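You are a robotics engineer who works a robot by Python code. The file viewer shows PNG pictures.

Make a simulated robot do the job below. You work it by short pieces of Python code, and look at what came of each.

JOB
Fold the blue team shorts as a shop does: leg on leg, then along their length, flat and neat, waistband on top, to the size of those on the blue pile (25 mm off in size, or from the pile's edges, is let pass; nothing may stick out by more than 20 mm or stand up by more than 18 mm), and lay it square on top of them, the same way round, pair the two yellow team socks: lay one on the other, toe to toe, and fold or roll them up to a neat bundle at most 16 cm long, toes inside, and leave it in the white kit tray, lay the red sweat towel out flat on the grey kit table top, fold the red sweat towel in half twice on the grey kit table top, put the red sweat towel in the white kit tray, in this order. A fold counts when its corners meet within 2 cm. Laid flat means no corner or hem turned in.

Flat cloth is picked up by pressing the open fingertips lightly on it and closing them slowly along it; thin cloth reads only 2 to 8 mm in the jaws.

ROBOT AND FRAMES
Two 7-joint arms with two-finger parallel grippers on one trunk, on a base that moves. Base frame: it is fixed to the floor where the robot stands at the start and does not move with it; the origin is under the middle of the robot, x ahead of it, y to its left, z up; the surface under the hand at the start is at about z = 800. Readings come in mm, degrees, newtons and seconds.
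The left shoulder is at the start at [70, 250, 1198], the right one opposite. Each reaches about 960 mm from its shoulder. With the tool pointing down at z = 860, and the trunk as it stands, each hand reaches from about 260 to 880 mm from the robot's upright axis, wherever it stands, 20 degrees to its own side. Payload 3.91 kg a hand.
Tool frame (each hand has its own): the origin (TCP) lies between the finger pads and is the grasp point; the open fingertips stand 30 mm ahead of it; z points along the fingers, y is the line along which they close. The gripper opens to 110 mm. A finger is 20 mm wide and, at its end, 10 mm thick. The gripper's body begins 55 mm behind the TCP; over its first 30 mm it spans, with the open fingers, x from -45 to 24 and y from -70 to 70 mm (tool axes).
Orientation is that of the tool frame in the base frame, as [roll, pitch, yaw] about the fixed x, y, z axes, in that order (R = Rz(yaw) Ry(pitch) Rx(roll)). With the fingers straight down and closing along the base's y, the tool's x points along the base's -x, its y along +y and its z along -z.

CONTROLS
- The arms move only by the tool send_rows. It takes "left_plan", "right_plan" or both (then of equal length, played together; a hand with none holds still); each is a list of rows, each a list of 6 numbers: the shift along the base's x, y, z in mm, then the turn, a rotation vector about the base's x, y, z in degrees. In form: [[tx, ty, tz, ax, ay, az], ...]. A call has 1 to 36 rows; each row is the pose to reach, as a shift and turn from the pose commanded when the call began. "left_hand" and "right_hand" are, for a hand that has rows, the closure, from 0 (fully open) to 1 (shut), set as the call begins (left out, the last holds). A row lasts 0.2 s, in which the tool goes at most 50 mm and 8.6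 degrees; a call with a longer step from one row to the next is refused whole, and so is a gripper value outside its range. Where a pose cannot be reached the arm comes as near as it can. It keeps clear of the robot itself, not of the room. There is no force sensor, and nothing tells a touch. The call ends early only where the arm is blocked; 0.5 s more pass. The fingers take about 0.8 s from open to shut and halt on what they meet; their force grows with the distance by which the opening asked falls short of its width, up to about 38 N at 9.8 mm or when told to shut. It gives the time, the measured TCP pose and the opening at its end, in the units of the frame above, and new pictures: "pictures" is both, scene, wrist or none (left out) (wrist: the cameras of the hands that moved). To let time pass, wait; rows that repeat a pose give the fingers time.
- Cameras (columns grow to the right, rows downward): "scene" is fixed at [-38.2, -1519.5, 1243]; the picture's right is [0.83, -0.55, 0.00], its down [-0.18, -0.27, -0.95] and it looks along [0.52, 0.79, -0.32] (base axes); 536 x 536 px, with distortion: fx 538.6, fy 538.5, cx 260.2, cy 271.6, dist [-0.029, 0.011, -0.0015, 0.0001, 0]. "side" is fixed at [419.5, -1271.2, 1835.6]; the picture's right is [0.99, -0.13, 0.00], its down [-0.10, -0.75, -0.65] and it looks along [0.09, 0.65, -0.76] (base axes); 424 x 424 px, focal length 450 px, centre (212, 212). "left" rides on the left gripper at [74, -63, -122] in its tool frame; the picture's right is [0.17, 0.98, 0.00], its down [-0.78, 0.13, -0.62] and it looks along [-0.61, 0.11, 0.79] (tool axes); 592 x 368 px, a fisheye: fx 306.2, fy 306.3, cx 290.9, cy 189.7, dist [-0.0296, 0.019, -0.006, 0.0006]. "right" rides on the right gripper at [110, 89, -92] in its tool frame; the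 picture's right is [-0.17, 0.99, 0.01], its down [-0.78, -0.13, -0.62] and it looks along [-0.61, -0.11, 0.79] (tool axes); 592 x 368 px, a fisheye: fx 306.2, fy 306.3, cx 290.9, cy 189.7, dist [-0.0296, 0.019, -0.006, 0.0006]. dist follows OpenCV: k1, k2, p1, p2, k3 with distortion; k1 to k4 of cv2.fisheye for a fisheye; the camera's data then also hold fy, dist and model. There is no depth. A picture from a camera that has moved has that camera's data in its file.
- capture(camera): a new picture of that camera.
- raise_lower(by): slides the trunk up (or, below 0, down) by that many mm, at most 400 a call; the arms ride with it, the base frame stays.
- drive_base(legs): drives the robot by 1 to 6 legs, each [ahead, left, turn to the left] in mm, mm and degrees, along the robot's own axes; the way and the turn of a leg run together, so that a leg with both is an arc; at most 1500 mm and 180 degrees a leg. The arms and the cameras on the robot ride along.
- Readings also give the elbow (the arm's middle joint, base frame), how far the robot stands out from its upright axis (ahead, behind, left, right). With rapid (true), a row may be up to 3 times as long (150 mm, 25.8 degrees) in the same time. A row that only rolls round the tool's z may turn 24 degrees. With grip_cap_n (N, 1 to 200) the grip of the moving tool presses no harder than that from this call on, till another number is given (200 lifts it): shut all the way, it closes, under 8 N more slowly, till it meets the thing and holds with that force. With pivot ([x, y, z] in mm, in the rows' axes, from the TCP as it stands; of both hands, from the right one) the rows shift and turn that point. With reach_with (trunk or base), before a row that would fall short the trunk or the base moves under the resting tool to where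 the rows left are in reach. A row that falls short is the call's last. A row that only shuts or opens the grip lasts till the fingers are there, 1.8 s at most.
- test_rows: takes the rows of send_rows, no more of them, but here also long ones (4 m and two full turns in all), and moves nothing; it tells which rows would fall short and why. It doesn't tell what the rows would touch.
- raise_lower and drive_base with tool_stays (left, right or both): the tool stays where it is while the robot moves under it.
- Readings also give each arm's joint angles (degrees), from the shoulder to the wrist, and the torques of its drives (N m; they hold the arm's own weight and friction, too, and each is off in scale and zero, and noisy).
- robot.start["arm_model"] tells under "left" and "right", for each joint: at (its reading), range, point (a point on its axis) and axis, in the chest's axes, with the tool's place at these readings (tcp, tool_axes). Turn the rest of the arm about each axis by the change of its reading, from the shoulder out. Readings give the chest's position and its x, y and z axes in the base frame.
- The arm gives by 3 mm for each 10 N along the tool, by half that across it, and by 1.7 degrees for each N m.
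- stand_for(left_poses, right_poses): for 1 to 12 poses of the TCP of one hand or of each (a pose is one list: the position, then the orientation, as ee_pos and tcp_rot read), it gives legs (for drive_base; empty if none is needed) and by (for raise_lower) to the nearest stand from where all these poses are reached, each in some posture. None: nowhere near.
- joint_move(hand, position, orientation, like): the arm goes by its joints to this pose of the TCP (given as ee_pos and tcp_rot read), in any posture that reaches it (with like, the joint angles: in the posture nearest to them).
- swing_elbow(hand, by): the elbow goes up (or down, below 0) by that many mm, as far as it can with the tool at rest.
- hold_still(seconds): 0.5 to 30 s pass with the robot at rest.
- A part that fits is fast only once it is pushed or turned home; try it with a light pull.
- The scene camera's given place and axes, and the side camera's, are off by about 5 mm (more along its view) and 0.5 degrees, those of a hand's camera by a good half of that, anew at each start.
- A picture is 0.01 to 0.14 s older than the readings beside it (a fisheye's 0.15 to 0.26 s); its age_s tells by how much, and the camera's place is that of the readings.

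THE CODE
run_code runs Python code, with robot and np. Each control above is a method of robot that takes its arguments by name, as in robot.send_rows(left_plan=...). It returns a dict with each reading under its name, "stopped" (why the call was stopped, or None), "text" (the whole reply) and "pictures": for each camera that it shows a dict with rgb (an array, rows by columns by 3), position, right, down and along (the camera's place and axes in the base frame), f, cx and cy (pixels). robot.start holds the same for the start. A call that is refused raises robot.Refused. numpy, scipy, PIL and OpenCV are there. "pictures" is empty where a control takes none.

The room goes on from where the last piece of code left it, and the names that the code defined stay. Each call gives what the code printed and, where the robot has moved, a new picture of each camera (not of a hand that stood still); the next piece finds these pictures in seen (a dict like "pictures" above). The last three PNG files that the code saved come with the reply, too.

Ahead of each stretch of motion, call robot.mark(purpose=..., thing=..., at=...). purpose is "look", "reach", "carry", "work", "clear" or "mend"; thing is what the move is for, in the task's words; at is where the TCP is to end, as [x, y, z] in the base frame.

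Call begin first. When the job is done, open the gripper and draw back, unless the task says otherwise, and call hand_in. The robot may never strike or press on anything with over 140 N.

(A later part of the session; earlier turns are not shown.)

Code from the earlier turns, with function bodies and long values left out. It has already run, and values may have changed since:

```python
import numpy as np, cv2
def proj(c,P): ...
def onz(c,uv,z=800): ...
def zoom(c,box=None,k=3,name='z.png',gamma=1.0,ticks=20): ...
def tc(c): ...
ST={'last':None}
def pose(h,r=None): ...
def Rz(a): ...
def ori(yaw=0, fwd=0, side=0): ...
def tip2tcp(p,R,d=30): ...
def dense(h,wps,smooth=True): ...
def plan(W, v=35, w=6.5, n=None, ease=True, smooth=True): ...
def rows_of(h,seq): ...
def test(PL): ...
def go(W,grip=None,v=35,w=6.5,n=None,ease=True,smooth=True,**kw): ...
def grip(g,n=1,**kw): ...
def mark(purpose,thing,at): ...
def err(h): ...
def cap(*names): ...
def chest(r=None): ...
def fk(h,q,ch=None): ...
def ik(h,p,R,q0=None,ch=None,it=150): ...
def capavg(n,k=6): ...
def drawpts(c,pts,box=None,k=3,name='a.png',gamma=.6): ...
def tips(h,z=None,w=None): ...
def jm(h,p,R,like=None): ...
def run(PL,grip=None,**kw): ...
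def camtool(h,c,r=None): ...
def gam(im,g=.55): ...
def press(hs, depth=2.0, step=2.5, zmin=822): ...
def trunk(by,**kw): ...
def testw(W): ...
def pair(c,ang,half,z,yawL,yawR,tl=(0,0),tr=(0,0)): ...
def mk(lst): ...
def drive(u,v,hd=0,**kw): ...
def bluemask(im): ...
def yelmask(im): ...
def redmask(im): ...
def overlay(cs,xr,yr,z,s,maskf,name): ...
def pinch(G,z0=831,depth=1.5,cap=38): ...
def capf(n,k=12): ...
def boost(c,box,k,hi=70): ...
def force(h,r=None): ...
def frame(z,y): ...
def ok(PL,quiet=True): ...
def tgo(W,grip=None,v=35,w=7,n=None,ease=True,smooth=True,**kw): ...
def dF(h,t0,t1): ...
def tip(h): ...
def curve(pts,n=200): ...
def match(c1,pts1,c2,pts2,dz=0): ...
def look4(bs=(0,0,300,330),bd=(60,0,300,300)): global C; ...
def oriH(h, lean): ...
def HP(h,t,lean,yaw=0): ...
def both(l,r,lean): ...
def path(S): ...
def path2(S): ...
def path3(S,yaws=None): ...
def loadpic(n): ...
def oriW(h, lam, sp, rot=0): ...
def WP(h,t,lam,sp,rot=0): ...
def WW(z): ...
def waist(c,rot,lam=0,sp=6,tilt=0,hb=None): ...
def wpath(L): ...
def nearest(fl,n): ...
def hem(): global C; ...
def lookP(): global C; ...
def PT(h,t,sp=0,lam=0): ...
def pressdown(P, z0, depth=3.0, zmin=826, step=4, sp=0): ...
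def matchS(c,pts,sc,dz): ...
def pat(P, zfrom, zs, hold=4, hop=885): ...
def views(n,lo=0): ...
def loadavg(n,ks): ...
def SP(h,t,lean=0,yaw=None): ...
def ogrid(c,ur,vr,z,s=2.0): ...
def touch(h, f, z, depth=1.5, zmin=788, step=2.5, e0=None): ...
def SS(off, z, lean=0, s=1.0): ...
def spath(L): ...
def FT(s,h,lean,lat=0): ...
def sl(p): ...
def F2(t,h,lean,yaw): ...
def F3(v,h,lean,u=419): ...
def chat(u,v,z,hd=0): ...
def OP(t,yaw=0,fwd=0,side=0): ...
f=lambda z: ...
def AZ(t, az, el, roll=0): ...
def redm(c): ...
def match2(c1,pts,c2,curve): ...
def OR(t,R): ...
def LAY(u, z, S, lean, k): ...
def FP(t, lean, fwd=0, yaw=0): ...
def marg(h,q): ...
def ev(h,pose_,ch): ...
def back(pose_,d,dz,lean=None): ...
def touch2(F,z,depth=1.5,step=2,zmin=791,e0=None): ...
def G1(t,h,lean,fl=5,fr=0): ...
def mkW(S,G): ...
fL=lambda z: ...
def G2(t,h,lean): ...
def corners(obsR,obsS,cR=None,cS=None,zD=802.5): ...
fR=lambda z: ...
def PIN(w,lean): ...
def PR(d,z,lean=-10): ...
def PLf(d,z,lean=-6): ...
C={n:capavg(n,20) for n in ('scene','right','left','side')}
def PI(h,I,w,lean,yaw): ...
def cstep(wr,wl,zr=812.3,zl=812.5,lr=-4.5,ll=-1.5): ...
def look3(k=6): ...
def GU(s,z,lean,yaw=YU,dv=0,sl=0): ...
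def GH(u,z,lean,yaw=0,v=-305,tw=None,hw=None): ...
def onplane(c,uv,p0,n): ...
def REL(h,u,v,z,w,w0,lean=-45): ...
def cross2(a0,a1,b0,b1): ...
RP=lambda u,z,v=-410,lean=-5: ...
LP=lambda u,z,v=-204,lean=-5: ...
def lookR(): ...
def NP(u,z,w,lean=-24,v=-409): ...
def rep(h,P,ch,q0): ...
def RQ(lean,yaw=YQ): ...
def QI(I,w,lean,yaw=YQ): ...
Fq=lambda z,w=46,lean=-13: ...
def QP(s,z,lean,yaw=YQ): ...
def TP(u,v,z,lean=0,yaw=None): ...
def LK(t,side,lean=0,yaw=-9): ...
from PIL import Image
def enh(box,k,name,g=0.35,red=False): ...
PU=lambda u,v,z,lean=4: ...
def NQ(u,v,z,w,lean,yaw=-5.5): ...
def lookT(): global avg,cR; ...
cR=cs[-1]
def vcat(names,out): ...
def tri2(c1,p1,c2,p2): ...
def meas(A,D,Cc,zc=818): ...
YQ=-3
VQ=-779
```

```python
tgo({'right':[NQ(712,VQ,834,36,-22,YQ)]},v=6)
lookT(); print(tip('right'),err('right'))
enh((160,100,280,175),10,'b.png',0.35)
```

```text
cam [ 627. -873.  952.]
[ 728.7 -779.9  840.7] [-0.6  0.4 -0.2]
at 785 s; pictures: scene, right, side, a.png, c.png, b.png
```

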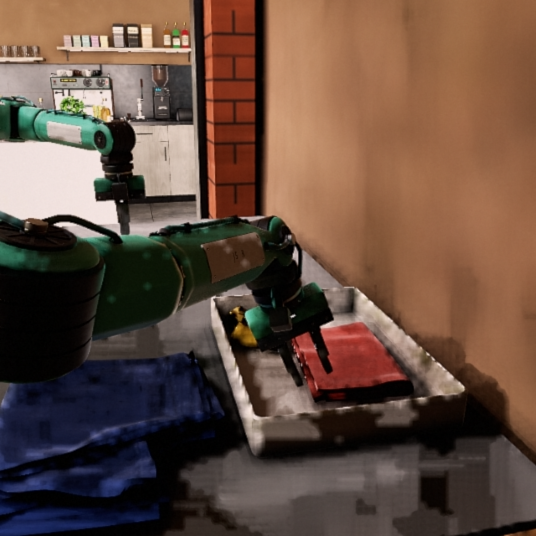

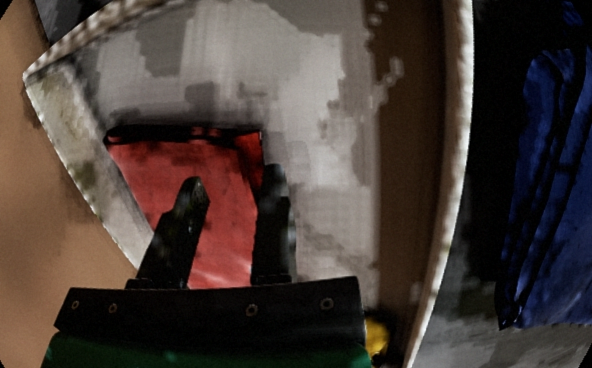

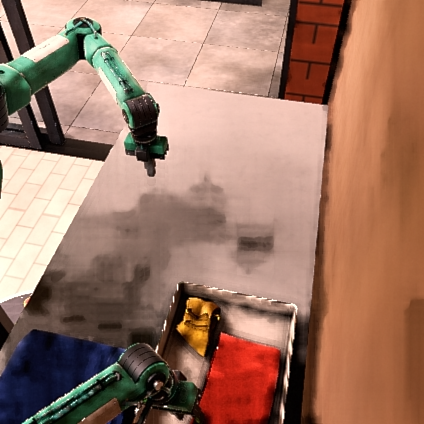

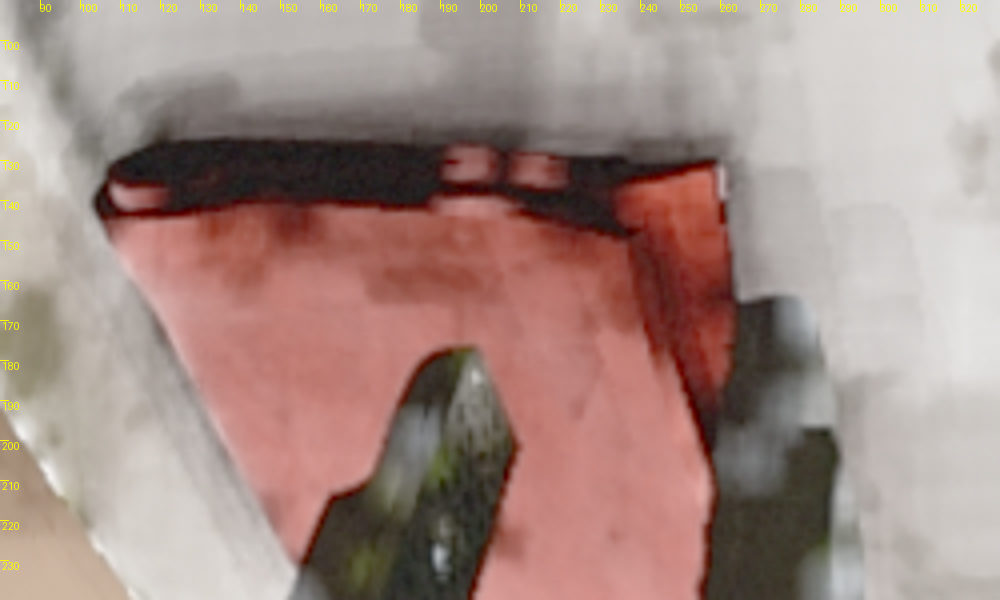

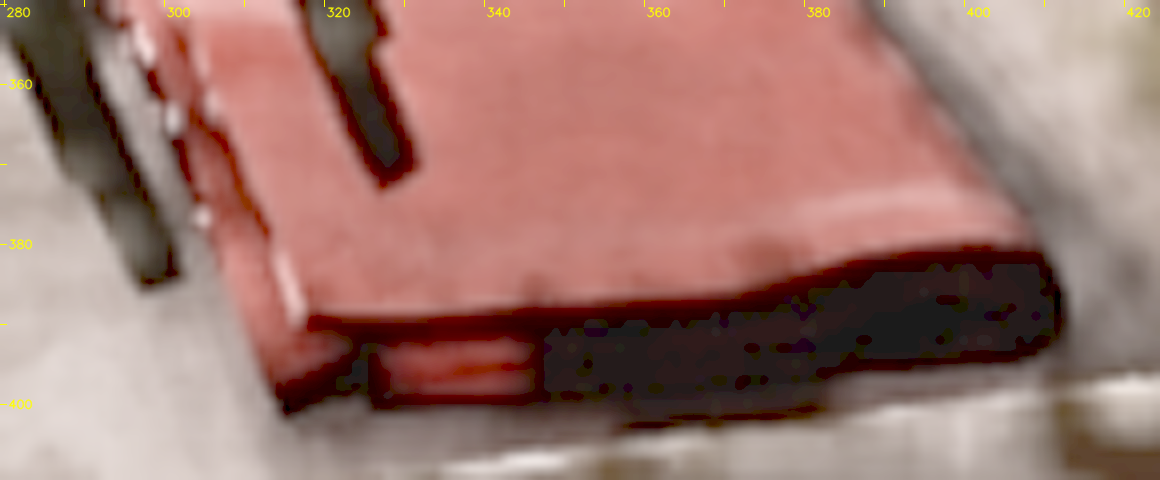

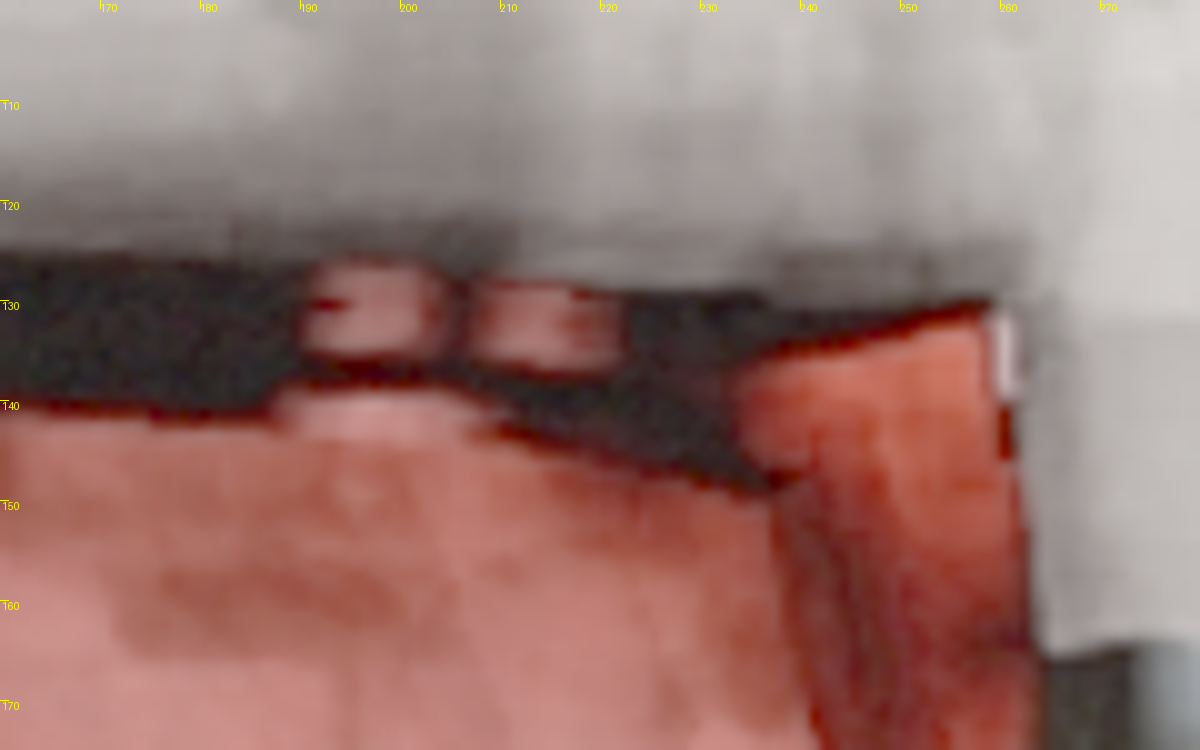

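```python
cs=[tc(robot.capture(camera='right')['pictures']['right']) for i in range(40)]
avg=np.mean([c['rgb'].astype(float) for c in cs],0); cR=cs[-1]; C['scene']=capavg('scene',40)
p,R=pose('right')
for nm,loc in (('near heel',[10,28,30.]),('near inner',[10,18,30.]),('far inner',[10,-18,30.]),('far outer',[10,-28,30.])):
    X=p+R@np.array(loc); print(nm,X.round(1),proj(C['scene'],X[None]).round(1),proj(cR,X[None]).round(1))
enh((205,115,275,165),16,'a.png',0.3)
zoom(C['scene'],(290,365,345,405),20,'c.png',0.4,5)
```

```text
near heel [ 701.6 -788.2  830.1] [[299.3 391. ]] [[282.2 164. ]]
near inner [ 710.9 -788.6  833.9] [[305.6 388.1]] [[264.2 166.7]]
far inner [ 744.2 -790.3  847.3] [[328.1 377.8]] [[203.6 176.4]]
far outer [ 753.5 -790.8  851.1] [[334.4 374.9]] [[188.3 179. ]]
at 785 s; pictures: a.png, c.png
```

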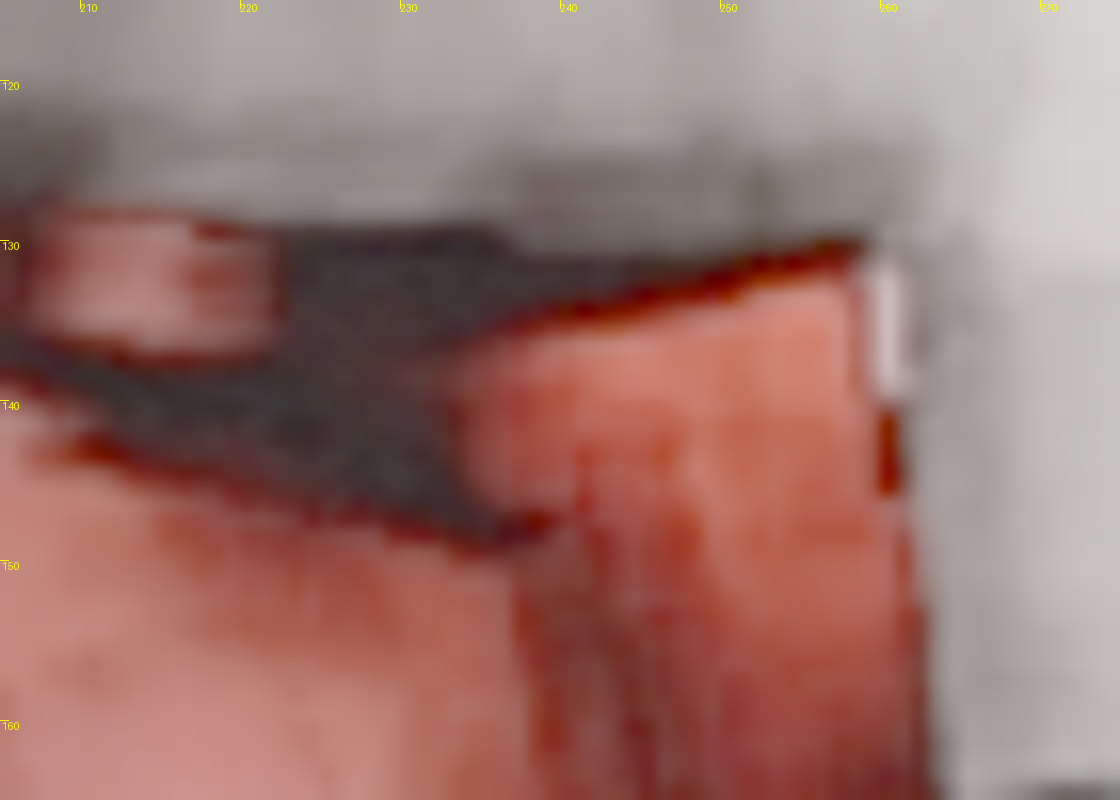

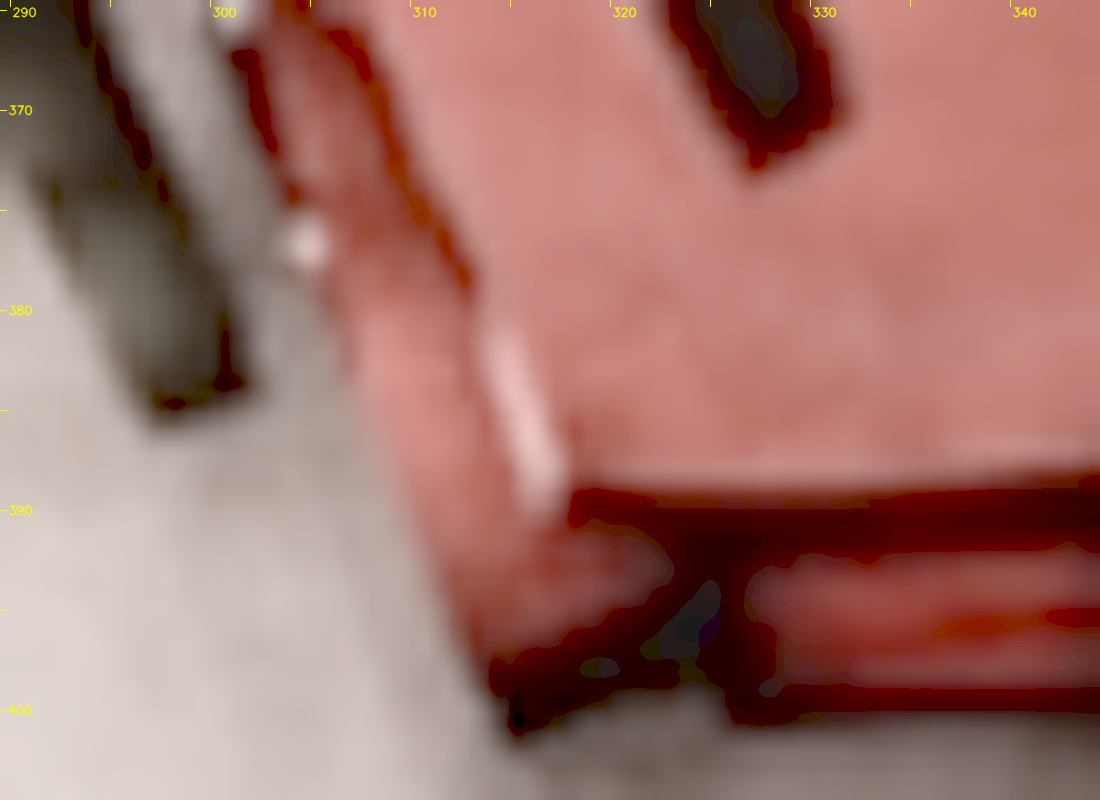

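```python
o=np.array([1.8,4.9])
for n,a,b in (('A bot',(261,130.5),(315.3,401.5)),('B top',(258,132.5),(314,397.3)),('D bot',(236.5,129.3),(326,400.7)),('C top',(237,149.5),(317.8,388.6)),('C bot',(241,147),(317.8,391.5))):
    print(n,*tri2(cR,np.array(a),C['scene'],np.array(b)+o))
```

```text
A bot [ 726.3 -795.3  804.1] [-0.3  0.1 -0.6  0.6]
B top [ 722.4 -799.1  813.7] [-0.4  0.2 -0.8  0.8]
D bot [ 743.  -798.   805.8] [ 0.1 -0.   0.1 -0.1]
C top [ 730.7 -795.5  826.8] [ 0.2 -0.1  0.3 -0.4]
C bot [ 731.8 -793.7  821.1] [ 0.3 -0.2  0.5 -0.6]
at 785 s; pictures: none, as the robot has not moved
```

```python
YQ=-5.5; VQ=-781
mark('mend','red sweat towel',[743,-781,817])
tgo({'right':[NQ(720,VQ,826,20,-34,YQ),NQ(724,VQ,811.2,20,-38,YQ)]},grip={'right':20},v=8,w=4)
lookT(); print(tip('right'),err('right')); Image.open('c.png').save('d.png'); enh((180,110,300,185),10,'e.png',0.35); old=(avg.copy(),cR)
tgo({'right':[NQ(736,VQ,811.3,20,-38,YQ)]},v=3)
lookT(); print(tip('right'),err('right'))
enh((180,110,300,185),10,'b.png',0.35)
vcat(['d.png','c.png'],'c.png'); vcat(['e.png','b.png'],'b.png')
```

```text
cam [ 602. -866.  902.]
[ 731.8 -781.8  817.4] [-0.4  0.9 -0.2]
cam [ 614. -866.  902.]
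[ 743.8 -781.8  817.5] [-0.5  0.6  0.5]
at 788 s; pictures: scene, right, side, a.png, c.png, b.png
```

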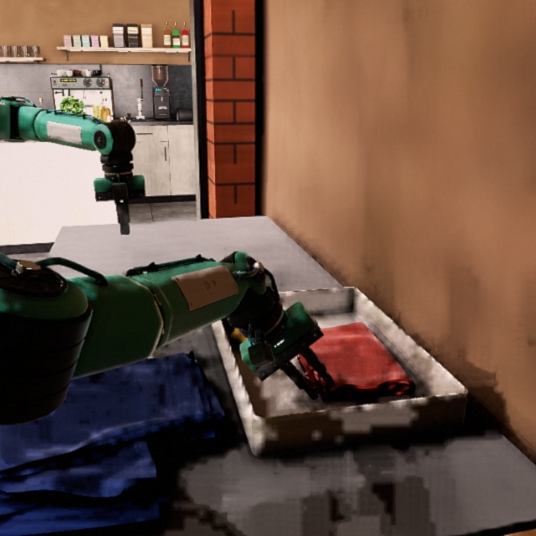

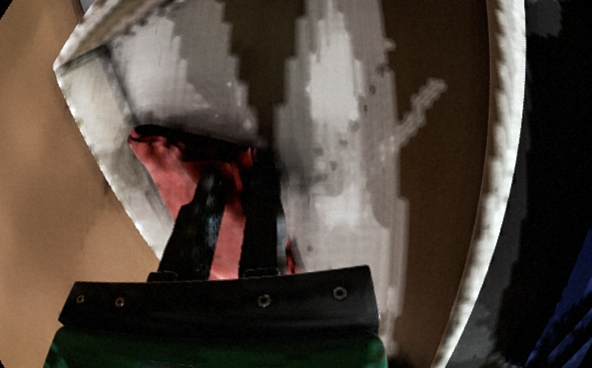

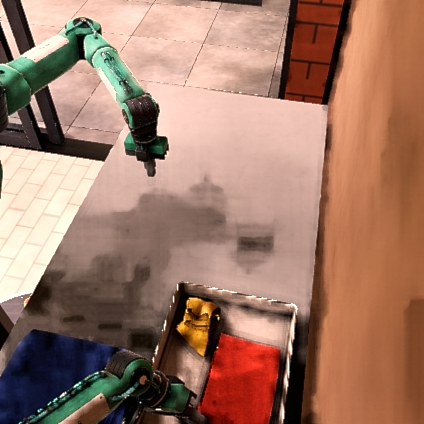

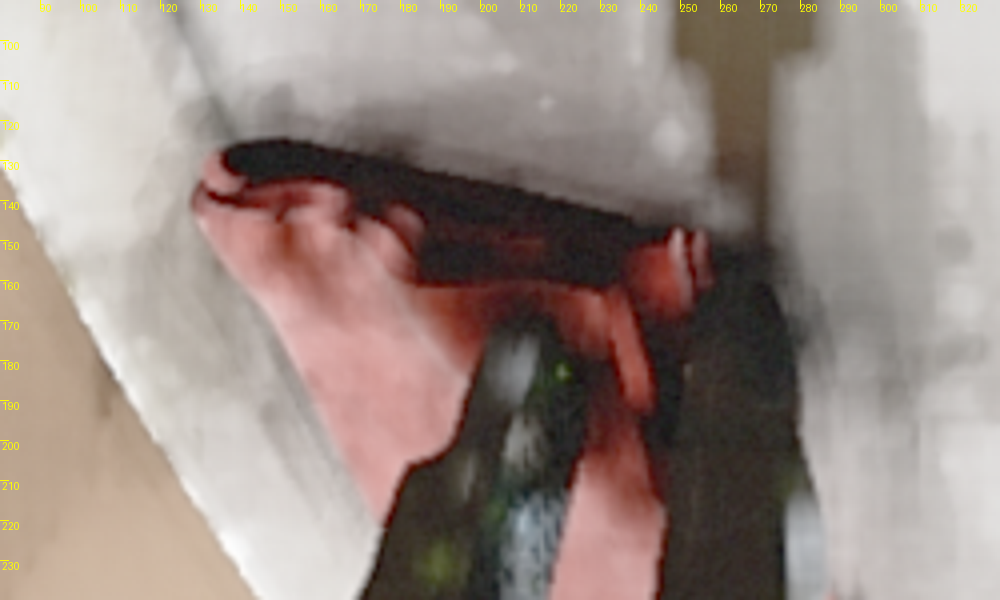

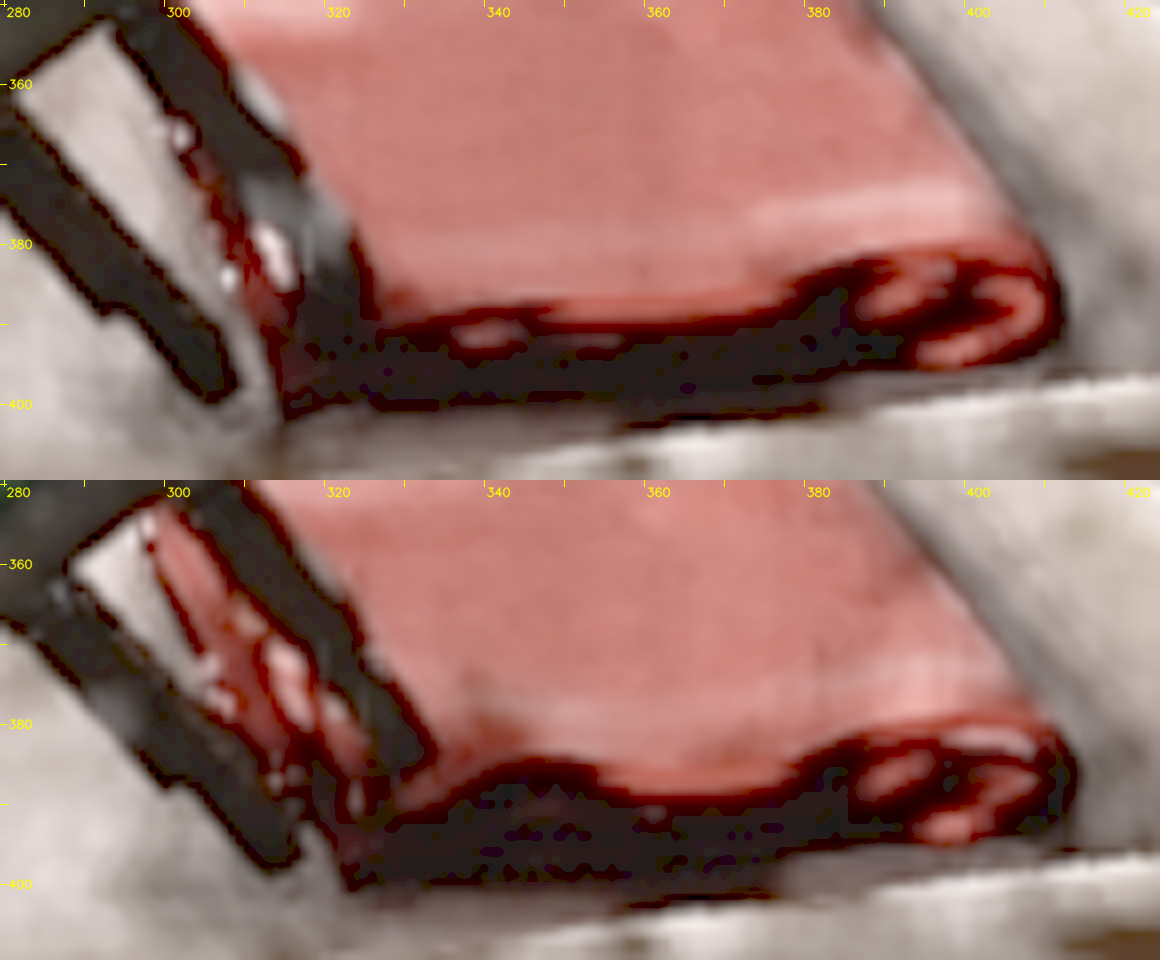

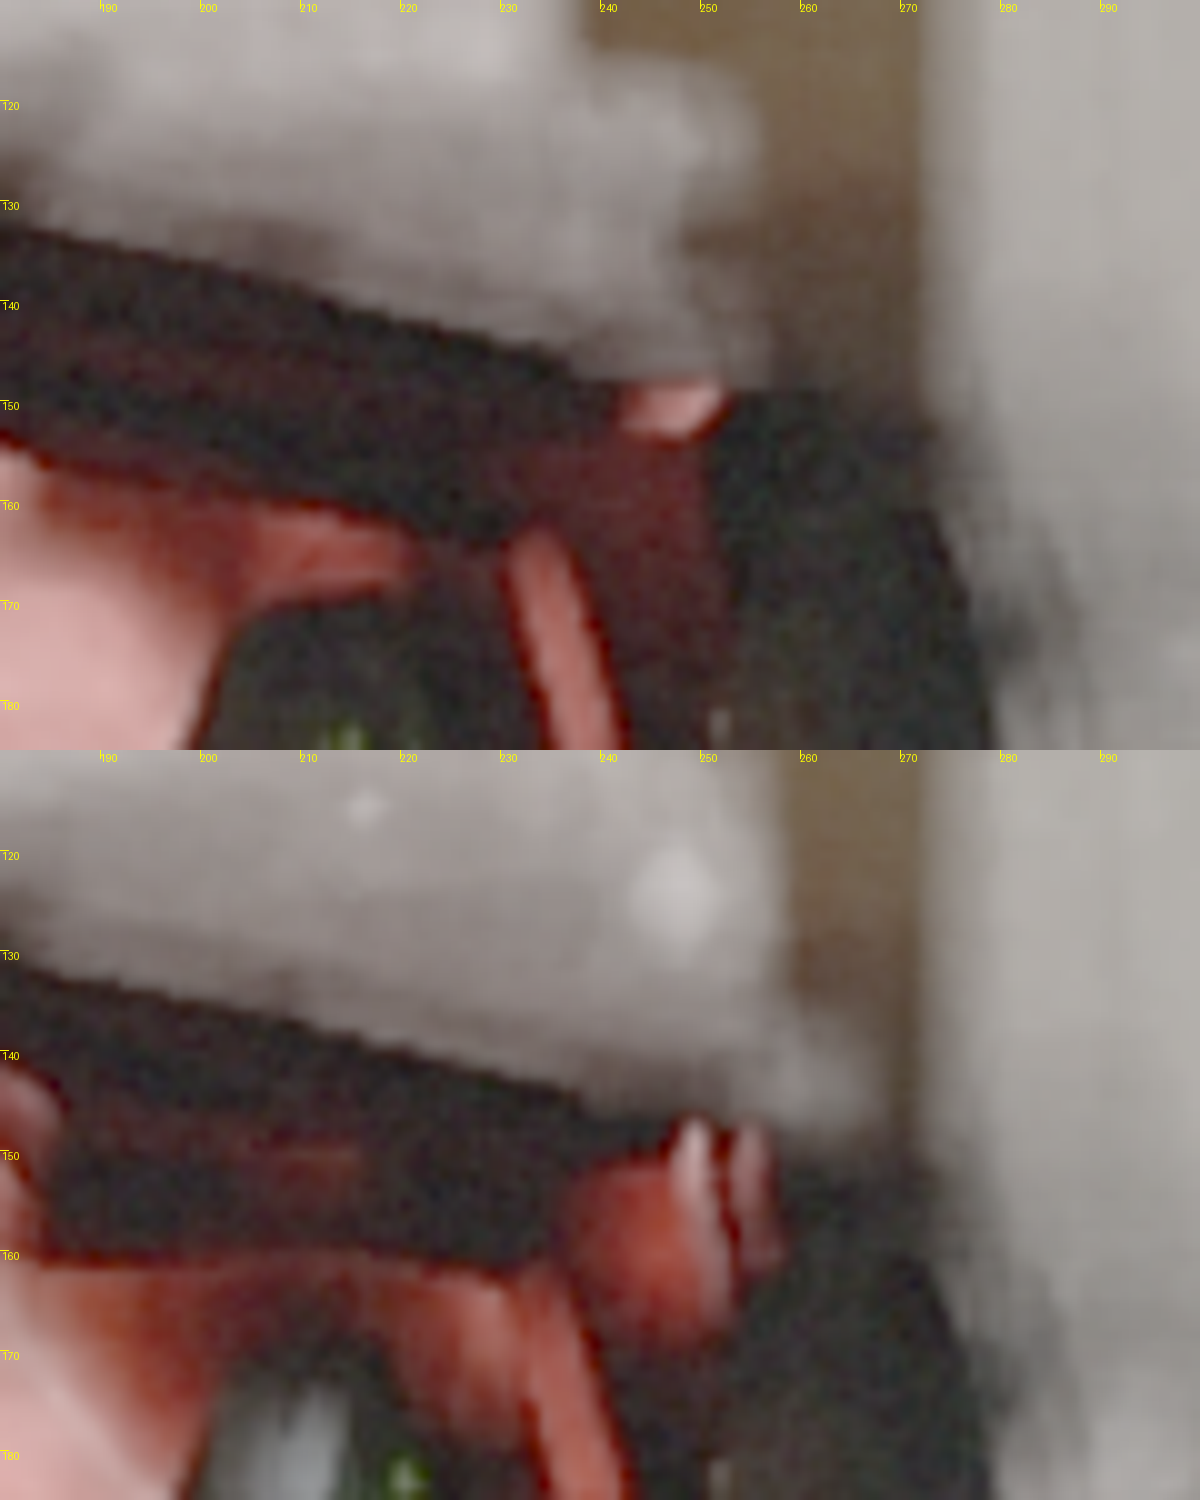

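```python
cs=[tc(robot.capture(camera='right')['pictures']['right']) for i in range(60)]
avg=np.mean([c['rgb'].astype(float) for c in cs],0); cR=cs[-1]; C['scene']=capavg('scene',60)
def stretch(img,box,k,name,lo,hi):
    x0,y0,x1,y1=box; a=img[y0:y1,x0:x1].astype(float); a=np.clip((a-lo)/(hi-lo),0,1)**0.7*255
    im=Image.fromarray(a.astype(np.uint8)).resize(((x1-x0)*k,(y1-y0)*k),Image.BICUBIC)
    from PIL import ImageDraw; d=ImageDraw.Draw(im)
    for x in range((x0//10+1)*10,x1,10): d.text(((x-x0)*k,2),str(x),fill=(0,0,255)); d.line([((x-x0)*k,0),((x-x0)*k,8)],fill=(0,0,255))
    for y in range((y0//10+1)*10,y1,10): d.text((2,(y-y0)*k),str(y),fill=(0,0,255)); d.line([(0,(y-y0)*k),(8,(y-y0)*k)],fill=(0,0,255))
    im.save(name)
stretch(avg,(150,115,280,185),9,'a.png',0,22)
stretch(C['scene']['rgb'],(305,375,385,410),15,'c.png',0,60)
for p in ((238,145.3),(257,147),(250,147)): print(onz(cR,p,804).round(1))
for p in ((237,146.5),(253,148)): print('old',onz(old[1],p,804).round(1))
```

```text
[[ 755.5 -795.5  804. ]]
[[ 738.4 -796.2  804. ]]
[[ 744.6 -795.5  804. ]]
old [[ 745.  -794.6  804. ]]
old [[ 730.3 -795.2  804. ]]
at 788 s; pictures: a.png, c.png
```

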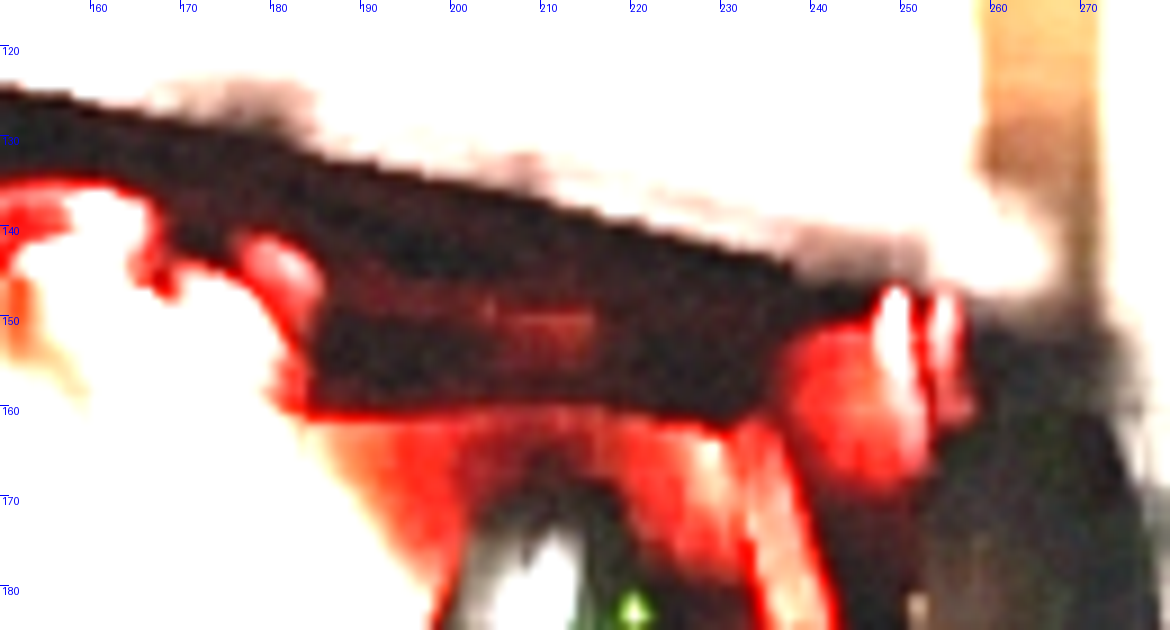

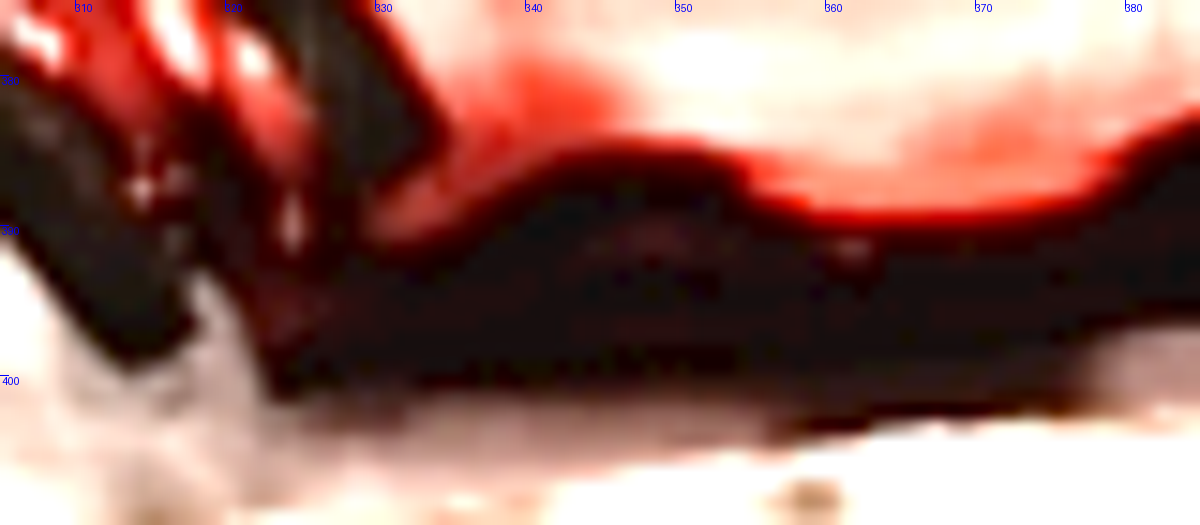

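```python
tgo({'right':[NQ(737,VQ,811.4,24,-38,YQ)]},grip={'right':24},n=1)
tgo({'right':[NQ(739,VQ,810.8,28,-38,YQ),NQ(746,VQ,810.4,28,-38,YQ)]},grip={'right':28},n=4)
lookT(); print(tip('right'),err('right'))
enh((160,110,300,195),9,'b.png',0.35)
```

```text
cam [ 627. -867.  904.]
[ 757.  -782.1  819. ] [0.3 0.4 0.1]
at 790 s; pictures: scene, right, side, a.png, c.png, b.png
```

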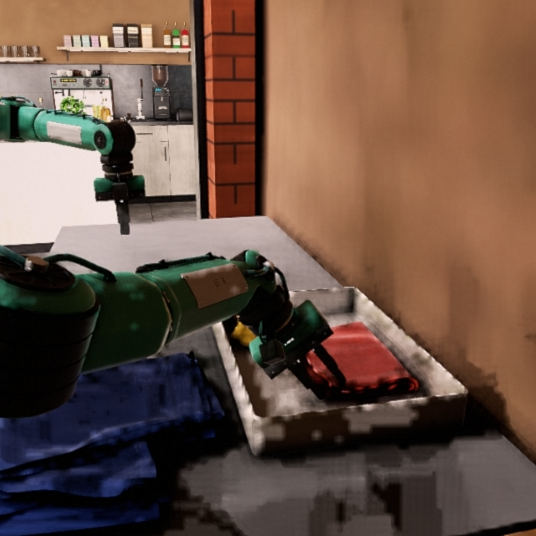

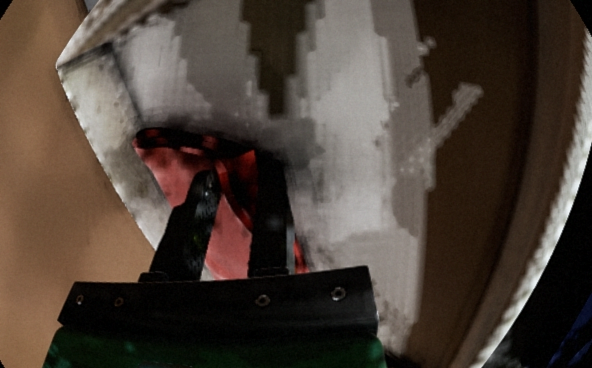

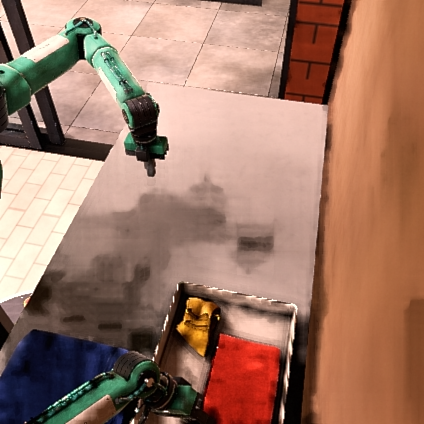

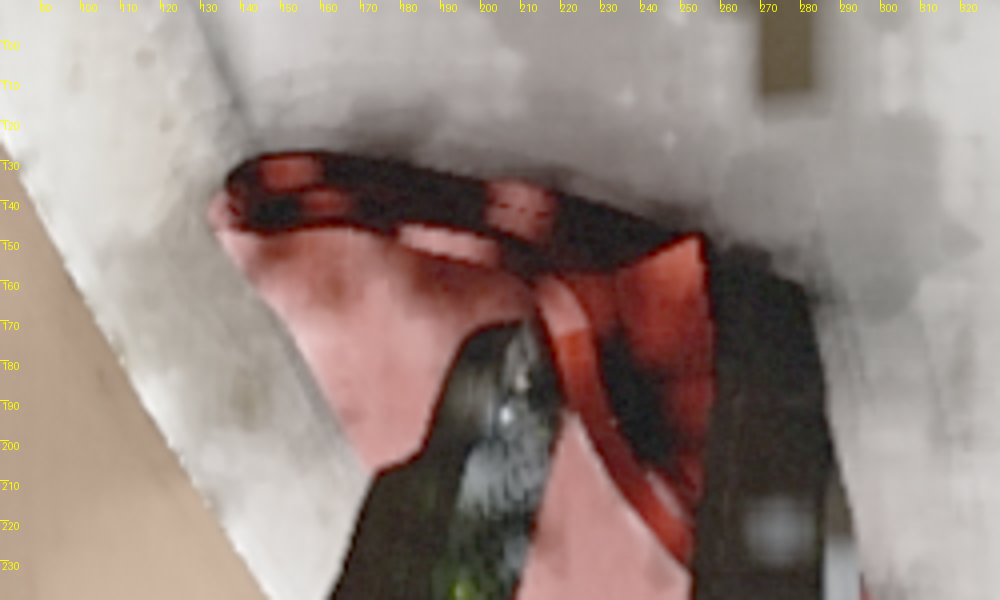

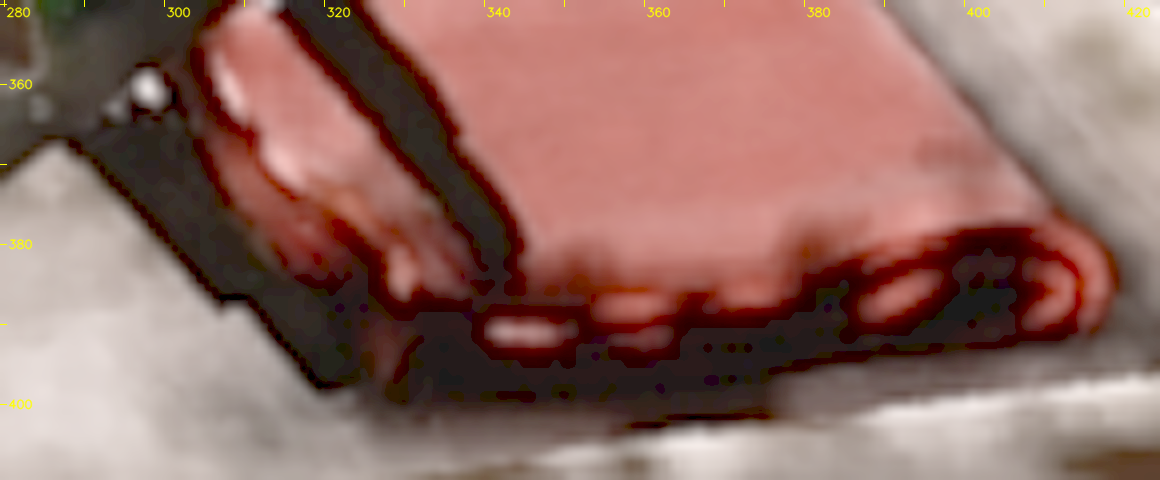

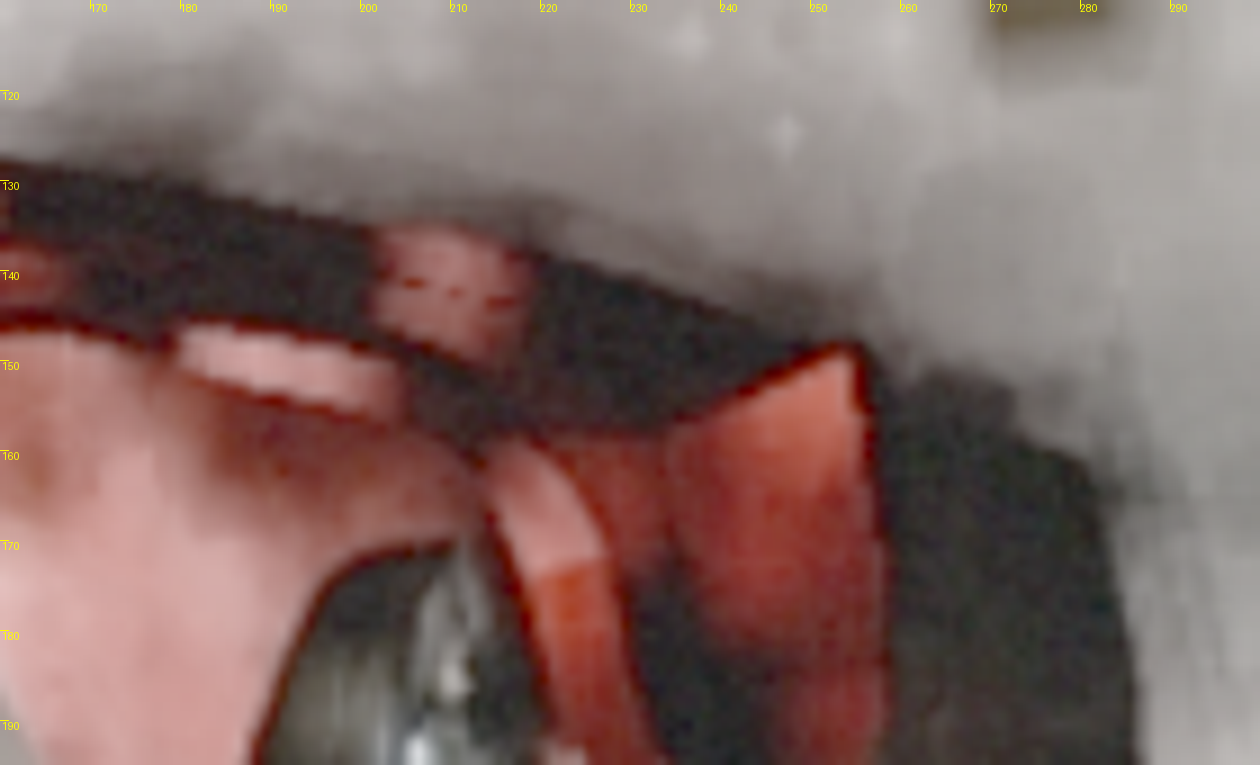

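```python
YQ=-3.5; VQ=-781
mark('mend','red sweat towel',[760,-782,826])
tgo({'right':[NQ(736,VQ,811.5,28,-38,-5),NQ(735,VQ,820,28,-32,YQ)]},v=6,w=4)
tgo({'right':[NQ(736,VQ,819,46,-19,YQ)]},grip={'right':46},n=3)
lookT(); print(tip('right'),err('right'))
enh((180,110,300,185),10,'b.png',0.35)
```

```text
cam [ 662. -874.  943.]
[ 757.7 -782.3  826.5] [-0.4  0.7 -0.1]
at 793 s; pictures: scene, right, side, a.png, c.png, b.png
```

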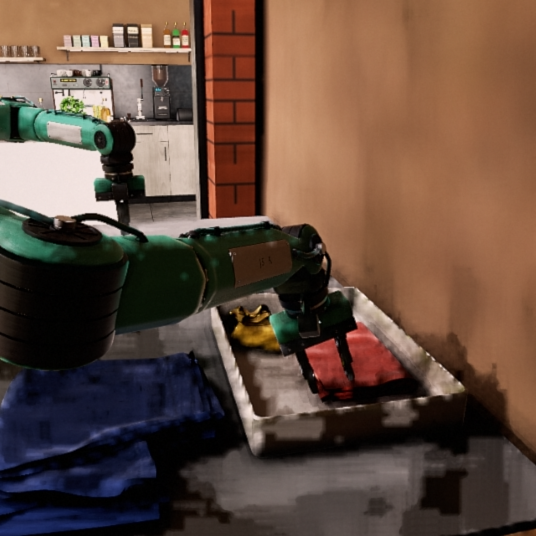

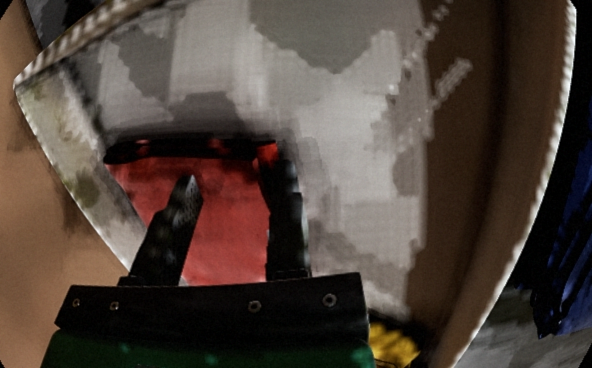

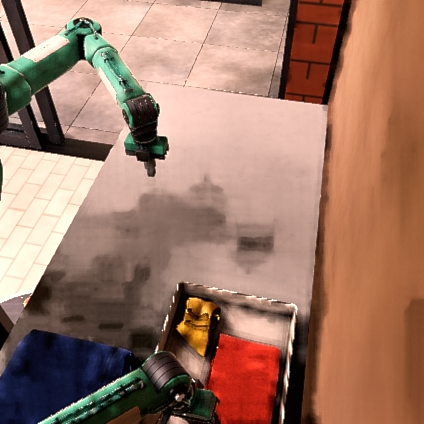

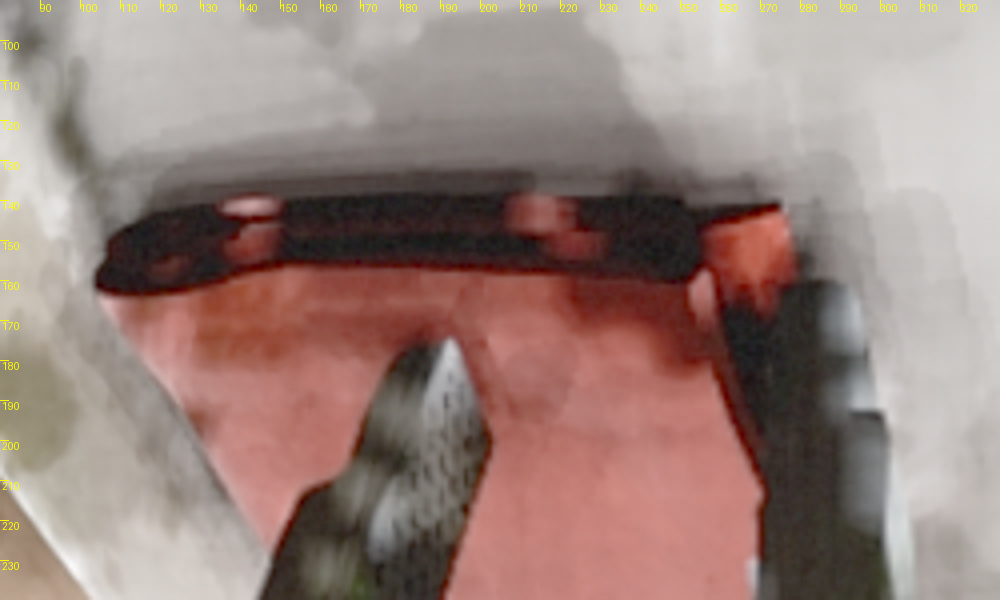

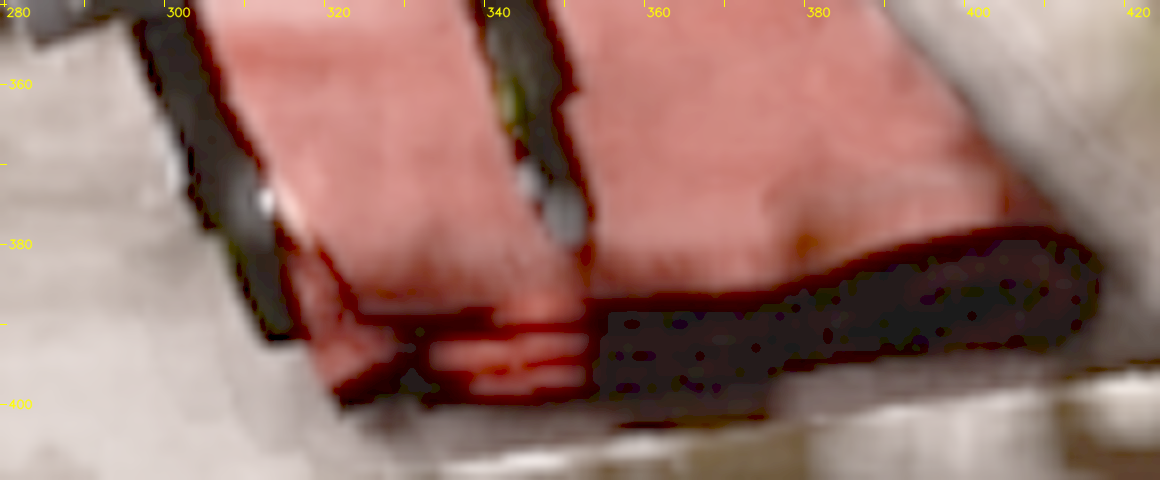

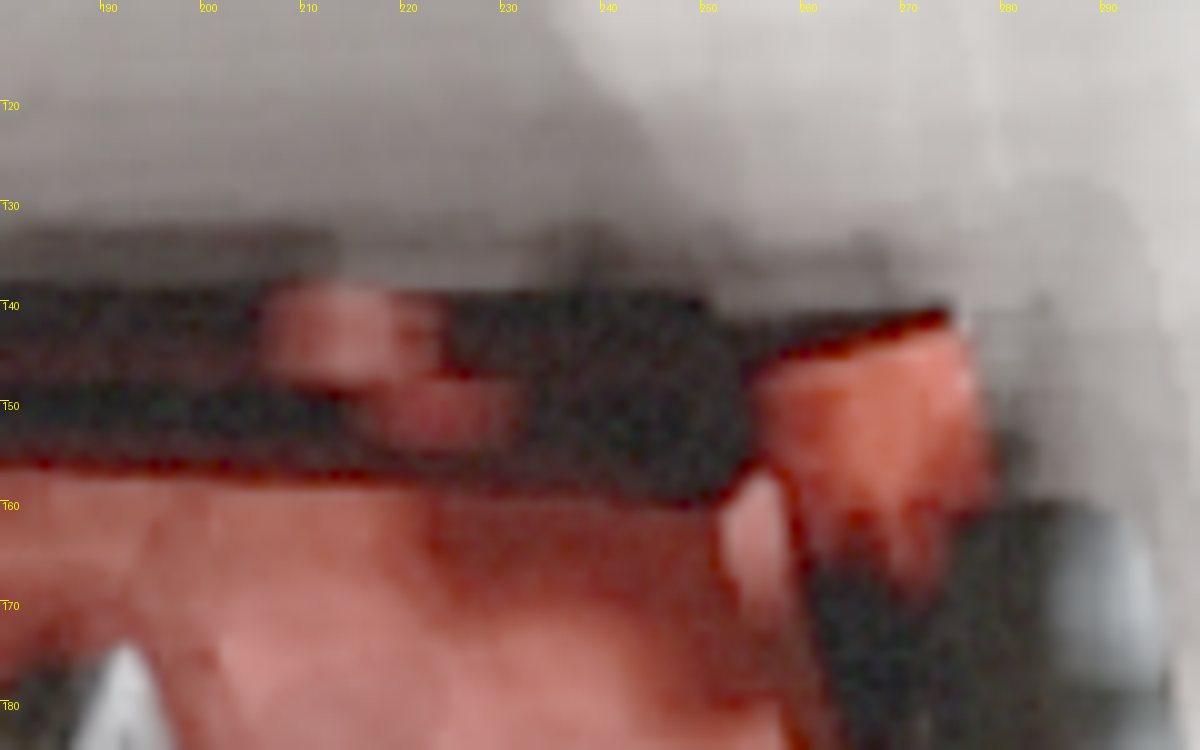

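```python
meas((275.5,140.5),(250.5,139.5),(255,158),821)
def FQ(u,v,z,w,lean,yaw=None):
    yaw=YQ if yaw is None else yaw
    d=Rz(yaw)@np.array([1.,0,0]); n=d*np.cos(np.radians(lean))+np.array([0,0,np.sin(np.radians(-lean))]); return SP('right',np.array([u,v,z])-n*w/2,lean,yaw)
def stepw(w,zf,N=None,F=None):
    # lean so that the heel is at 804.4 and the far inner edge at zf
    l=np.degrees(np.arcsin((zf-804.4)/(w+10))); zi=804.4+10*np.sin(np.radians(l))-0.2
    if N is None: N=F-w*np.cos(np.radians(l))
    return NQ(N,VQ,zi,w,-l,YQ),N,l
P,N,l=stepw(46,821.5,N=735); print(l)
tgo({'right':[NQ(735,VQ,813,46,-l,YQ),P]},v=6)
F=735+46*np.cos(np.radians(l))
for w in (39,32,25):
    P,N,l=stepw(w,821.5,F=F); print(w,round(N,1),round(l,1))
    tgo({'right':[P]},grip={'right':w},n=2)
lookT(); print(tip('right'),err('right'),ST['last']['right_gripper_width'])
enh((180,120,300,215),9,'b.png',0.35)
```

```text
A [ 737.2 -796.7  805. ] D [ 753.9 -797.8  804. ] C [ 743.7 -795.5  821. ] D-A [16.6 -1.1 -1. ] C-A [ 6.5  1.2 16. ]
17.779651760090044
39 742.3 20.4
32 749.6 24.0
25 757.0 29.2
cam [ 653. -871.  916.]
[ 767.9 -781.7  815.2] [-0.9  1.   0.4] 23.0
at 796 s; pictures: scene, right, side, a.png, c.png, b.png
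```

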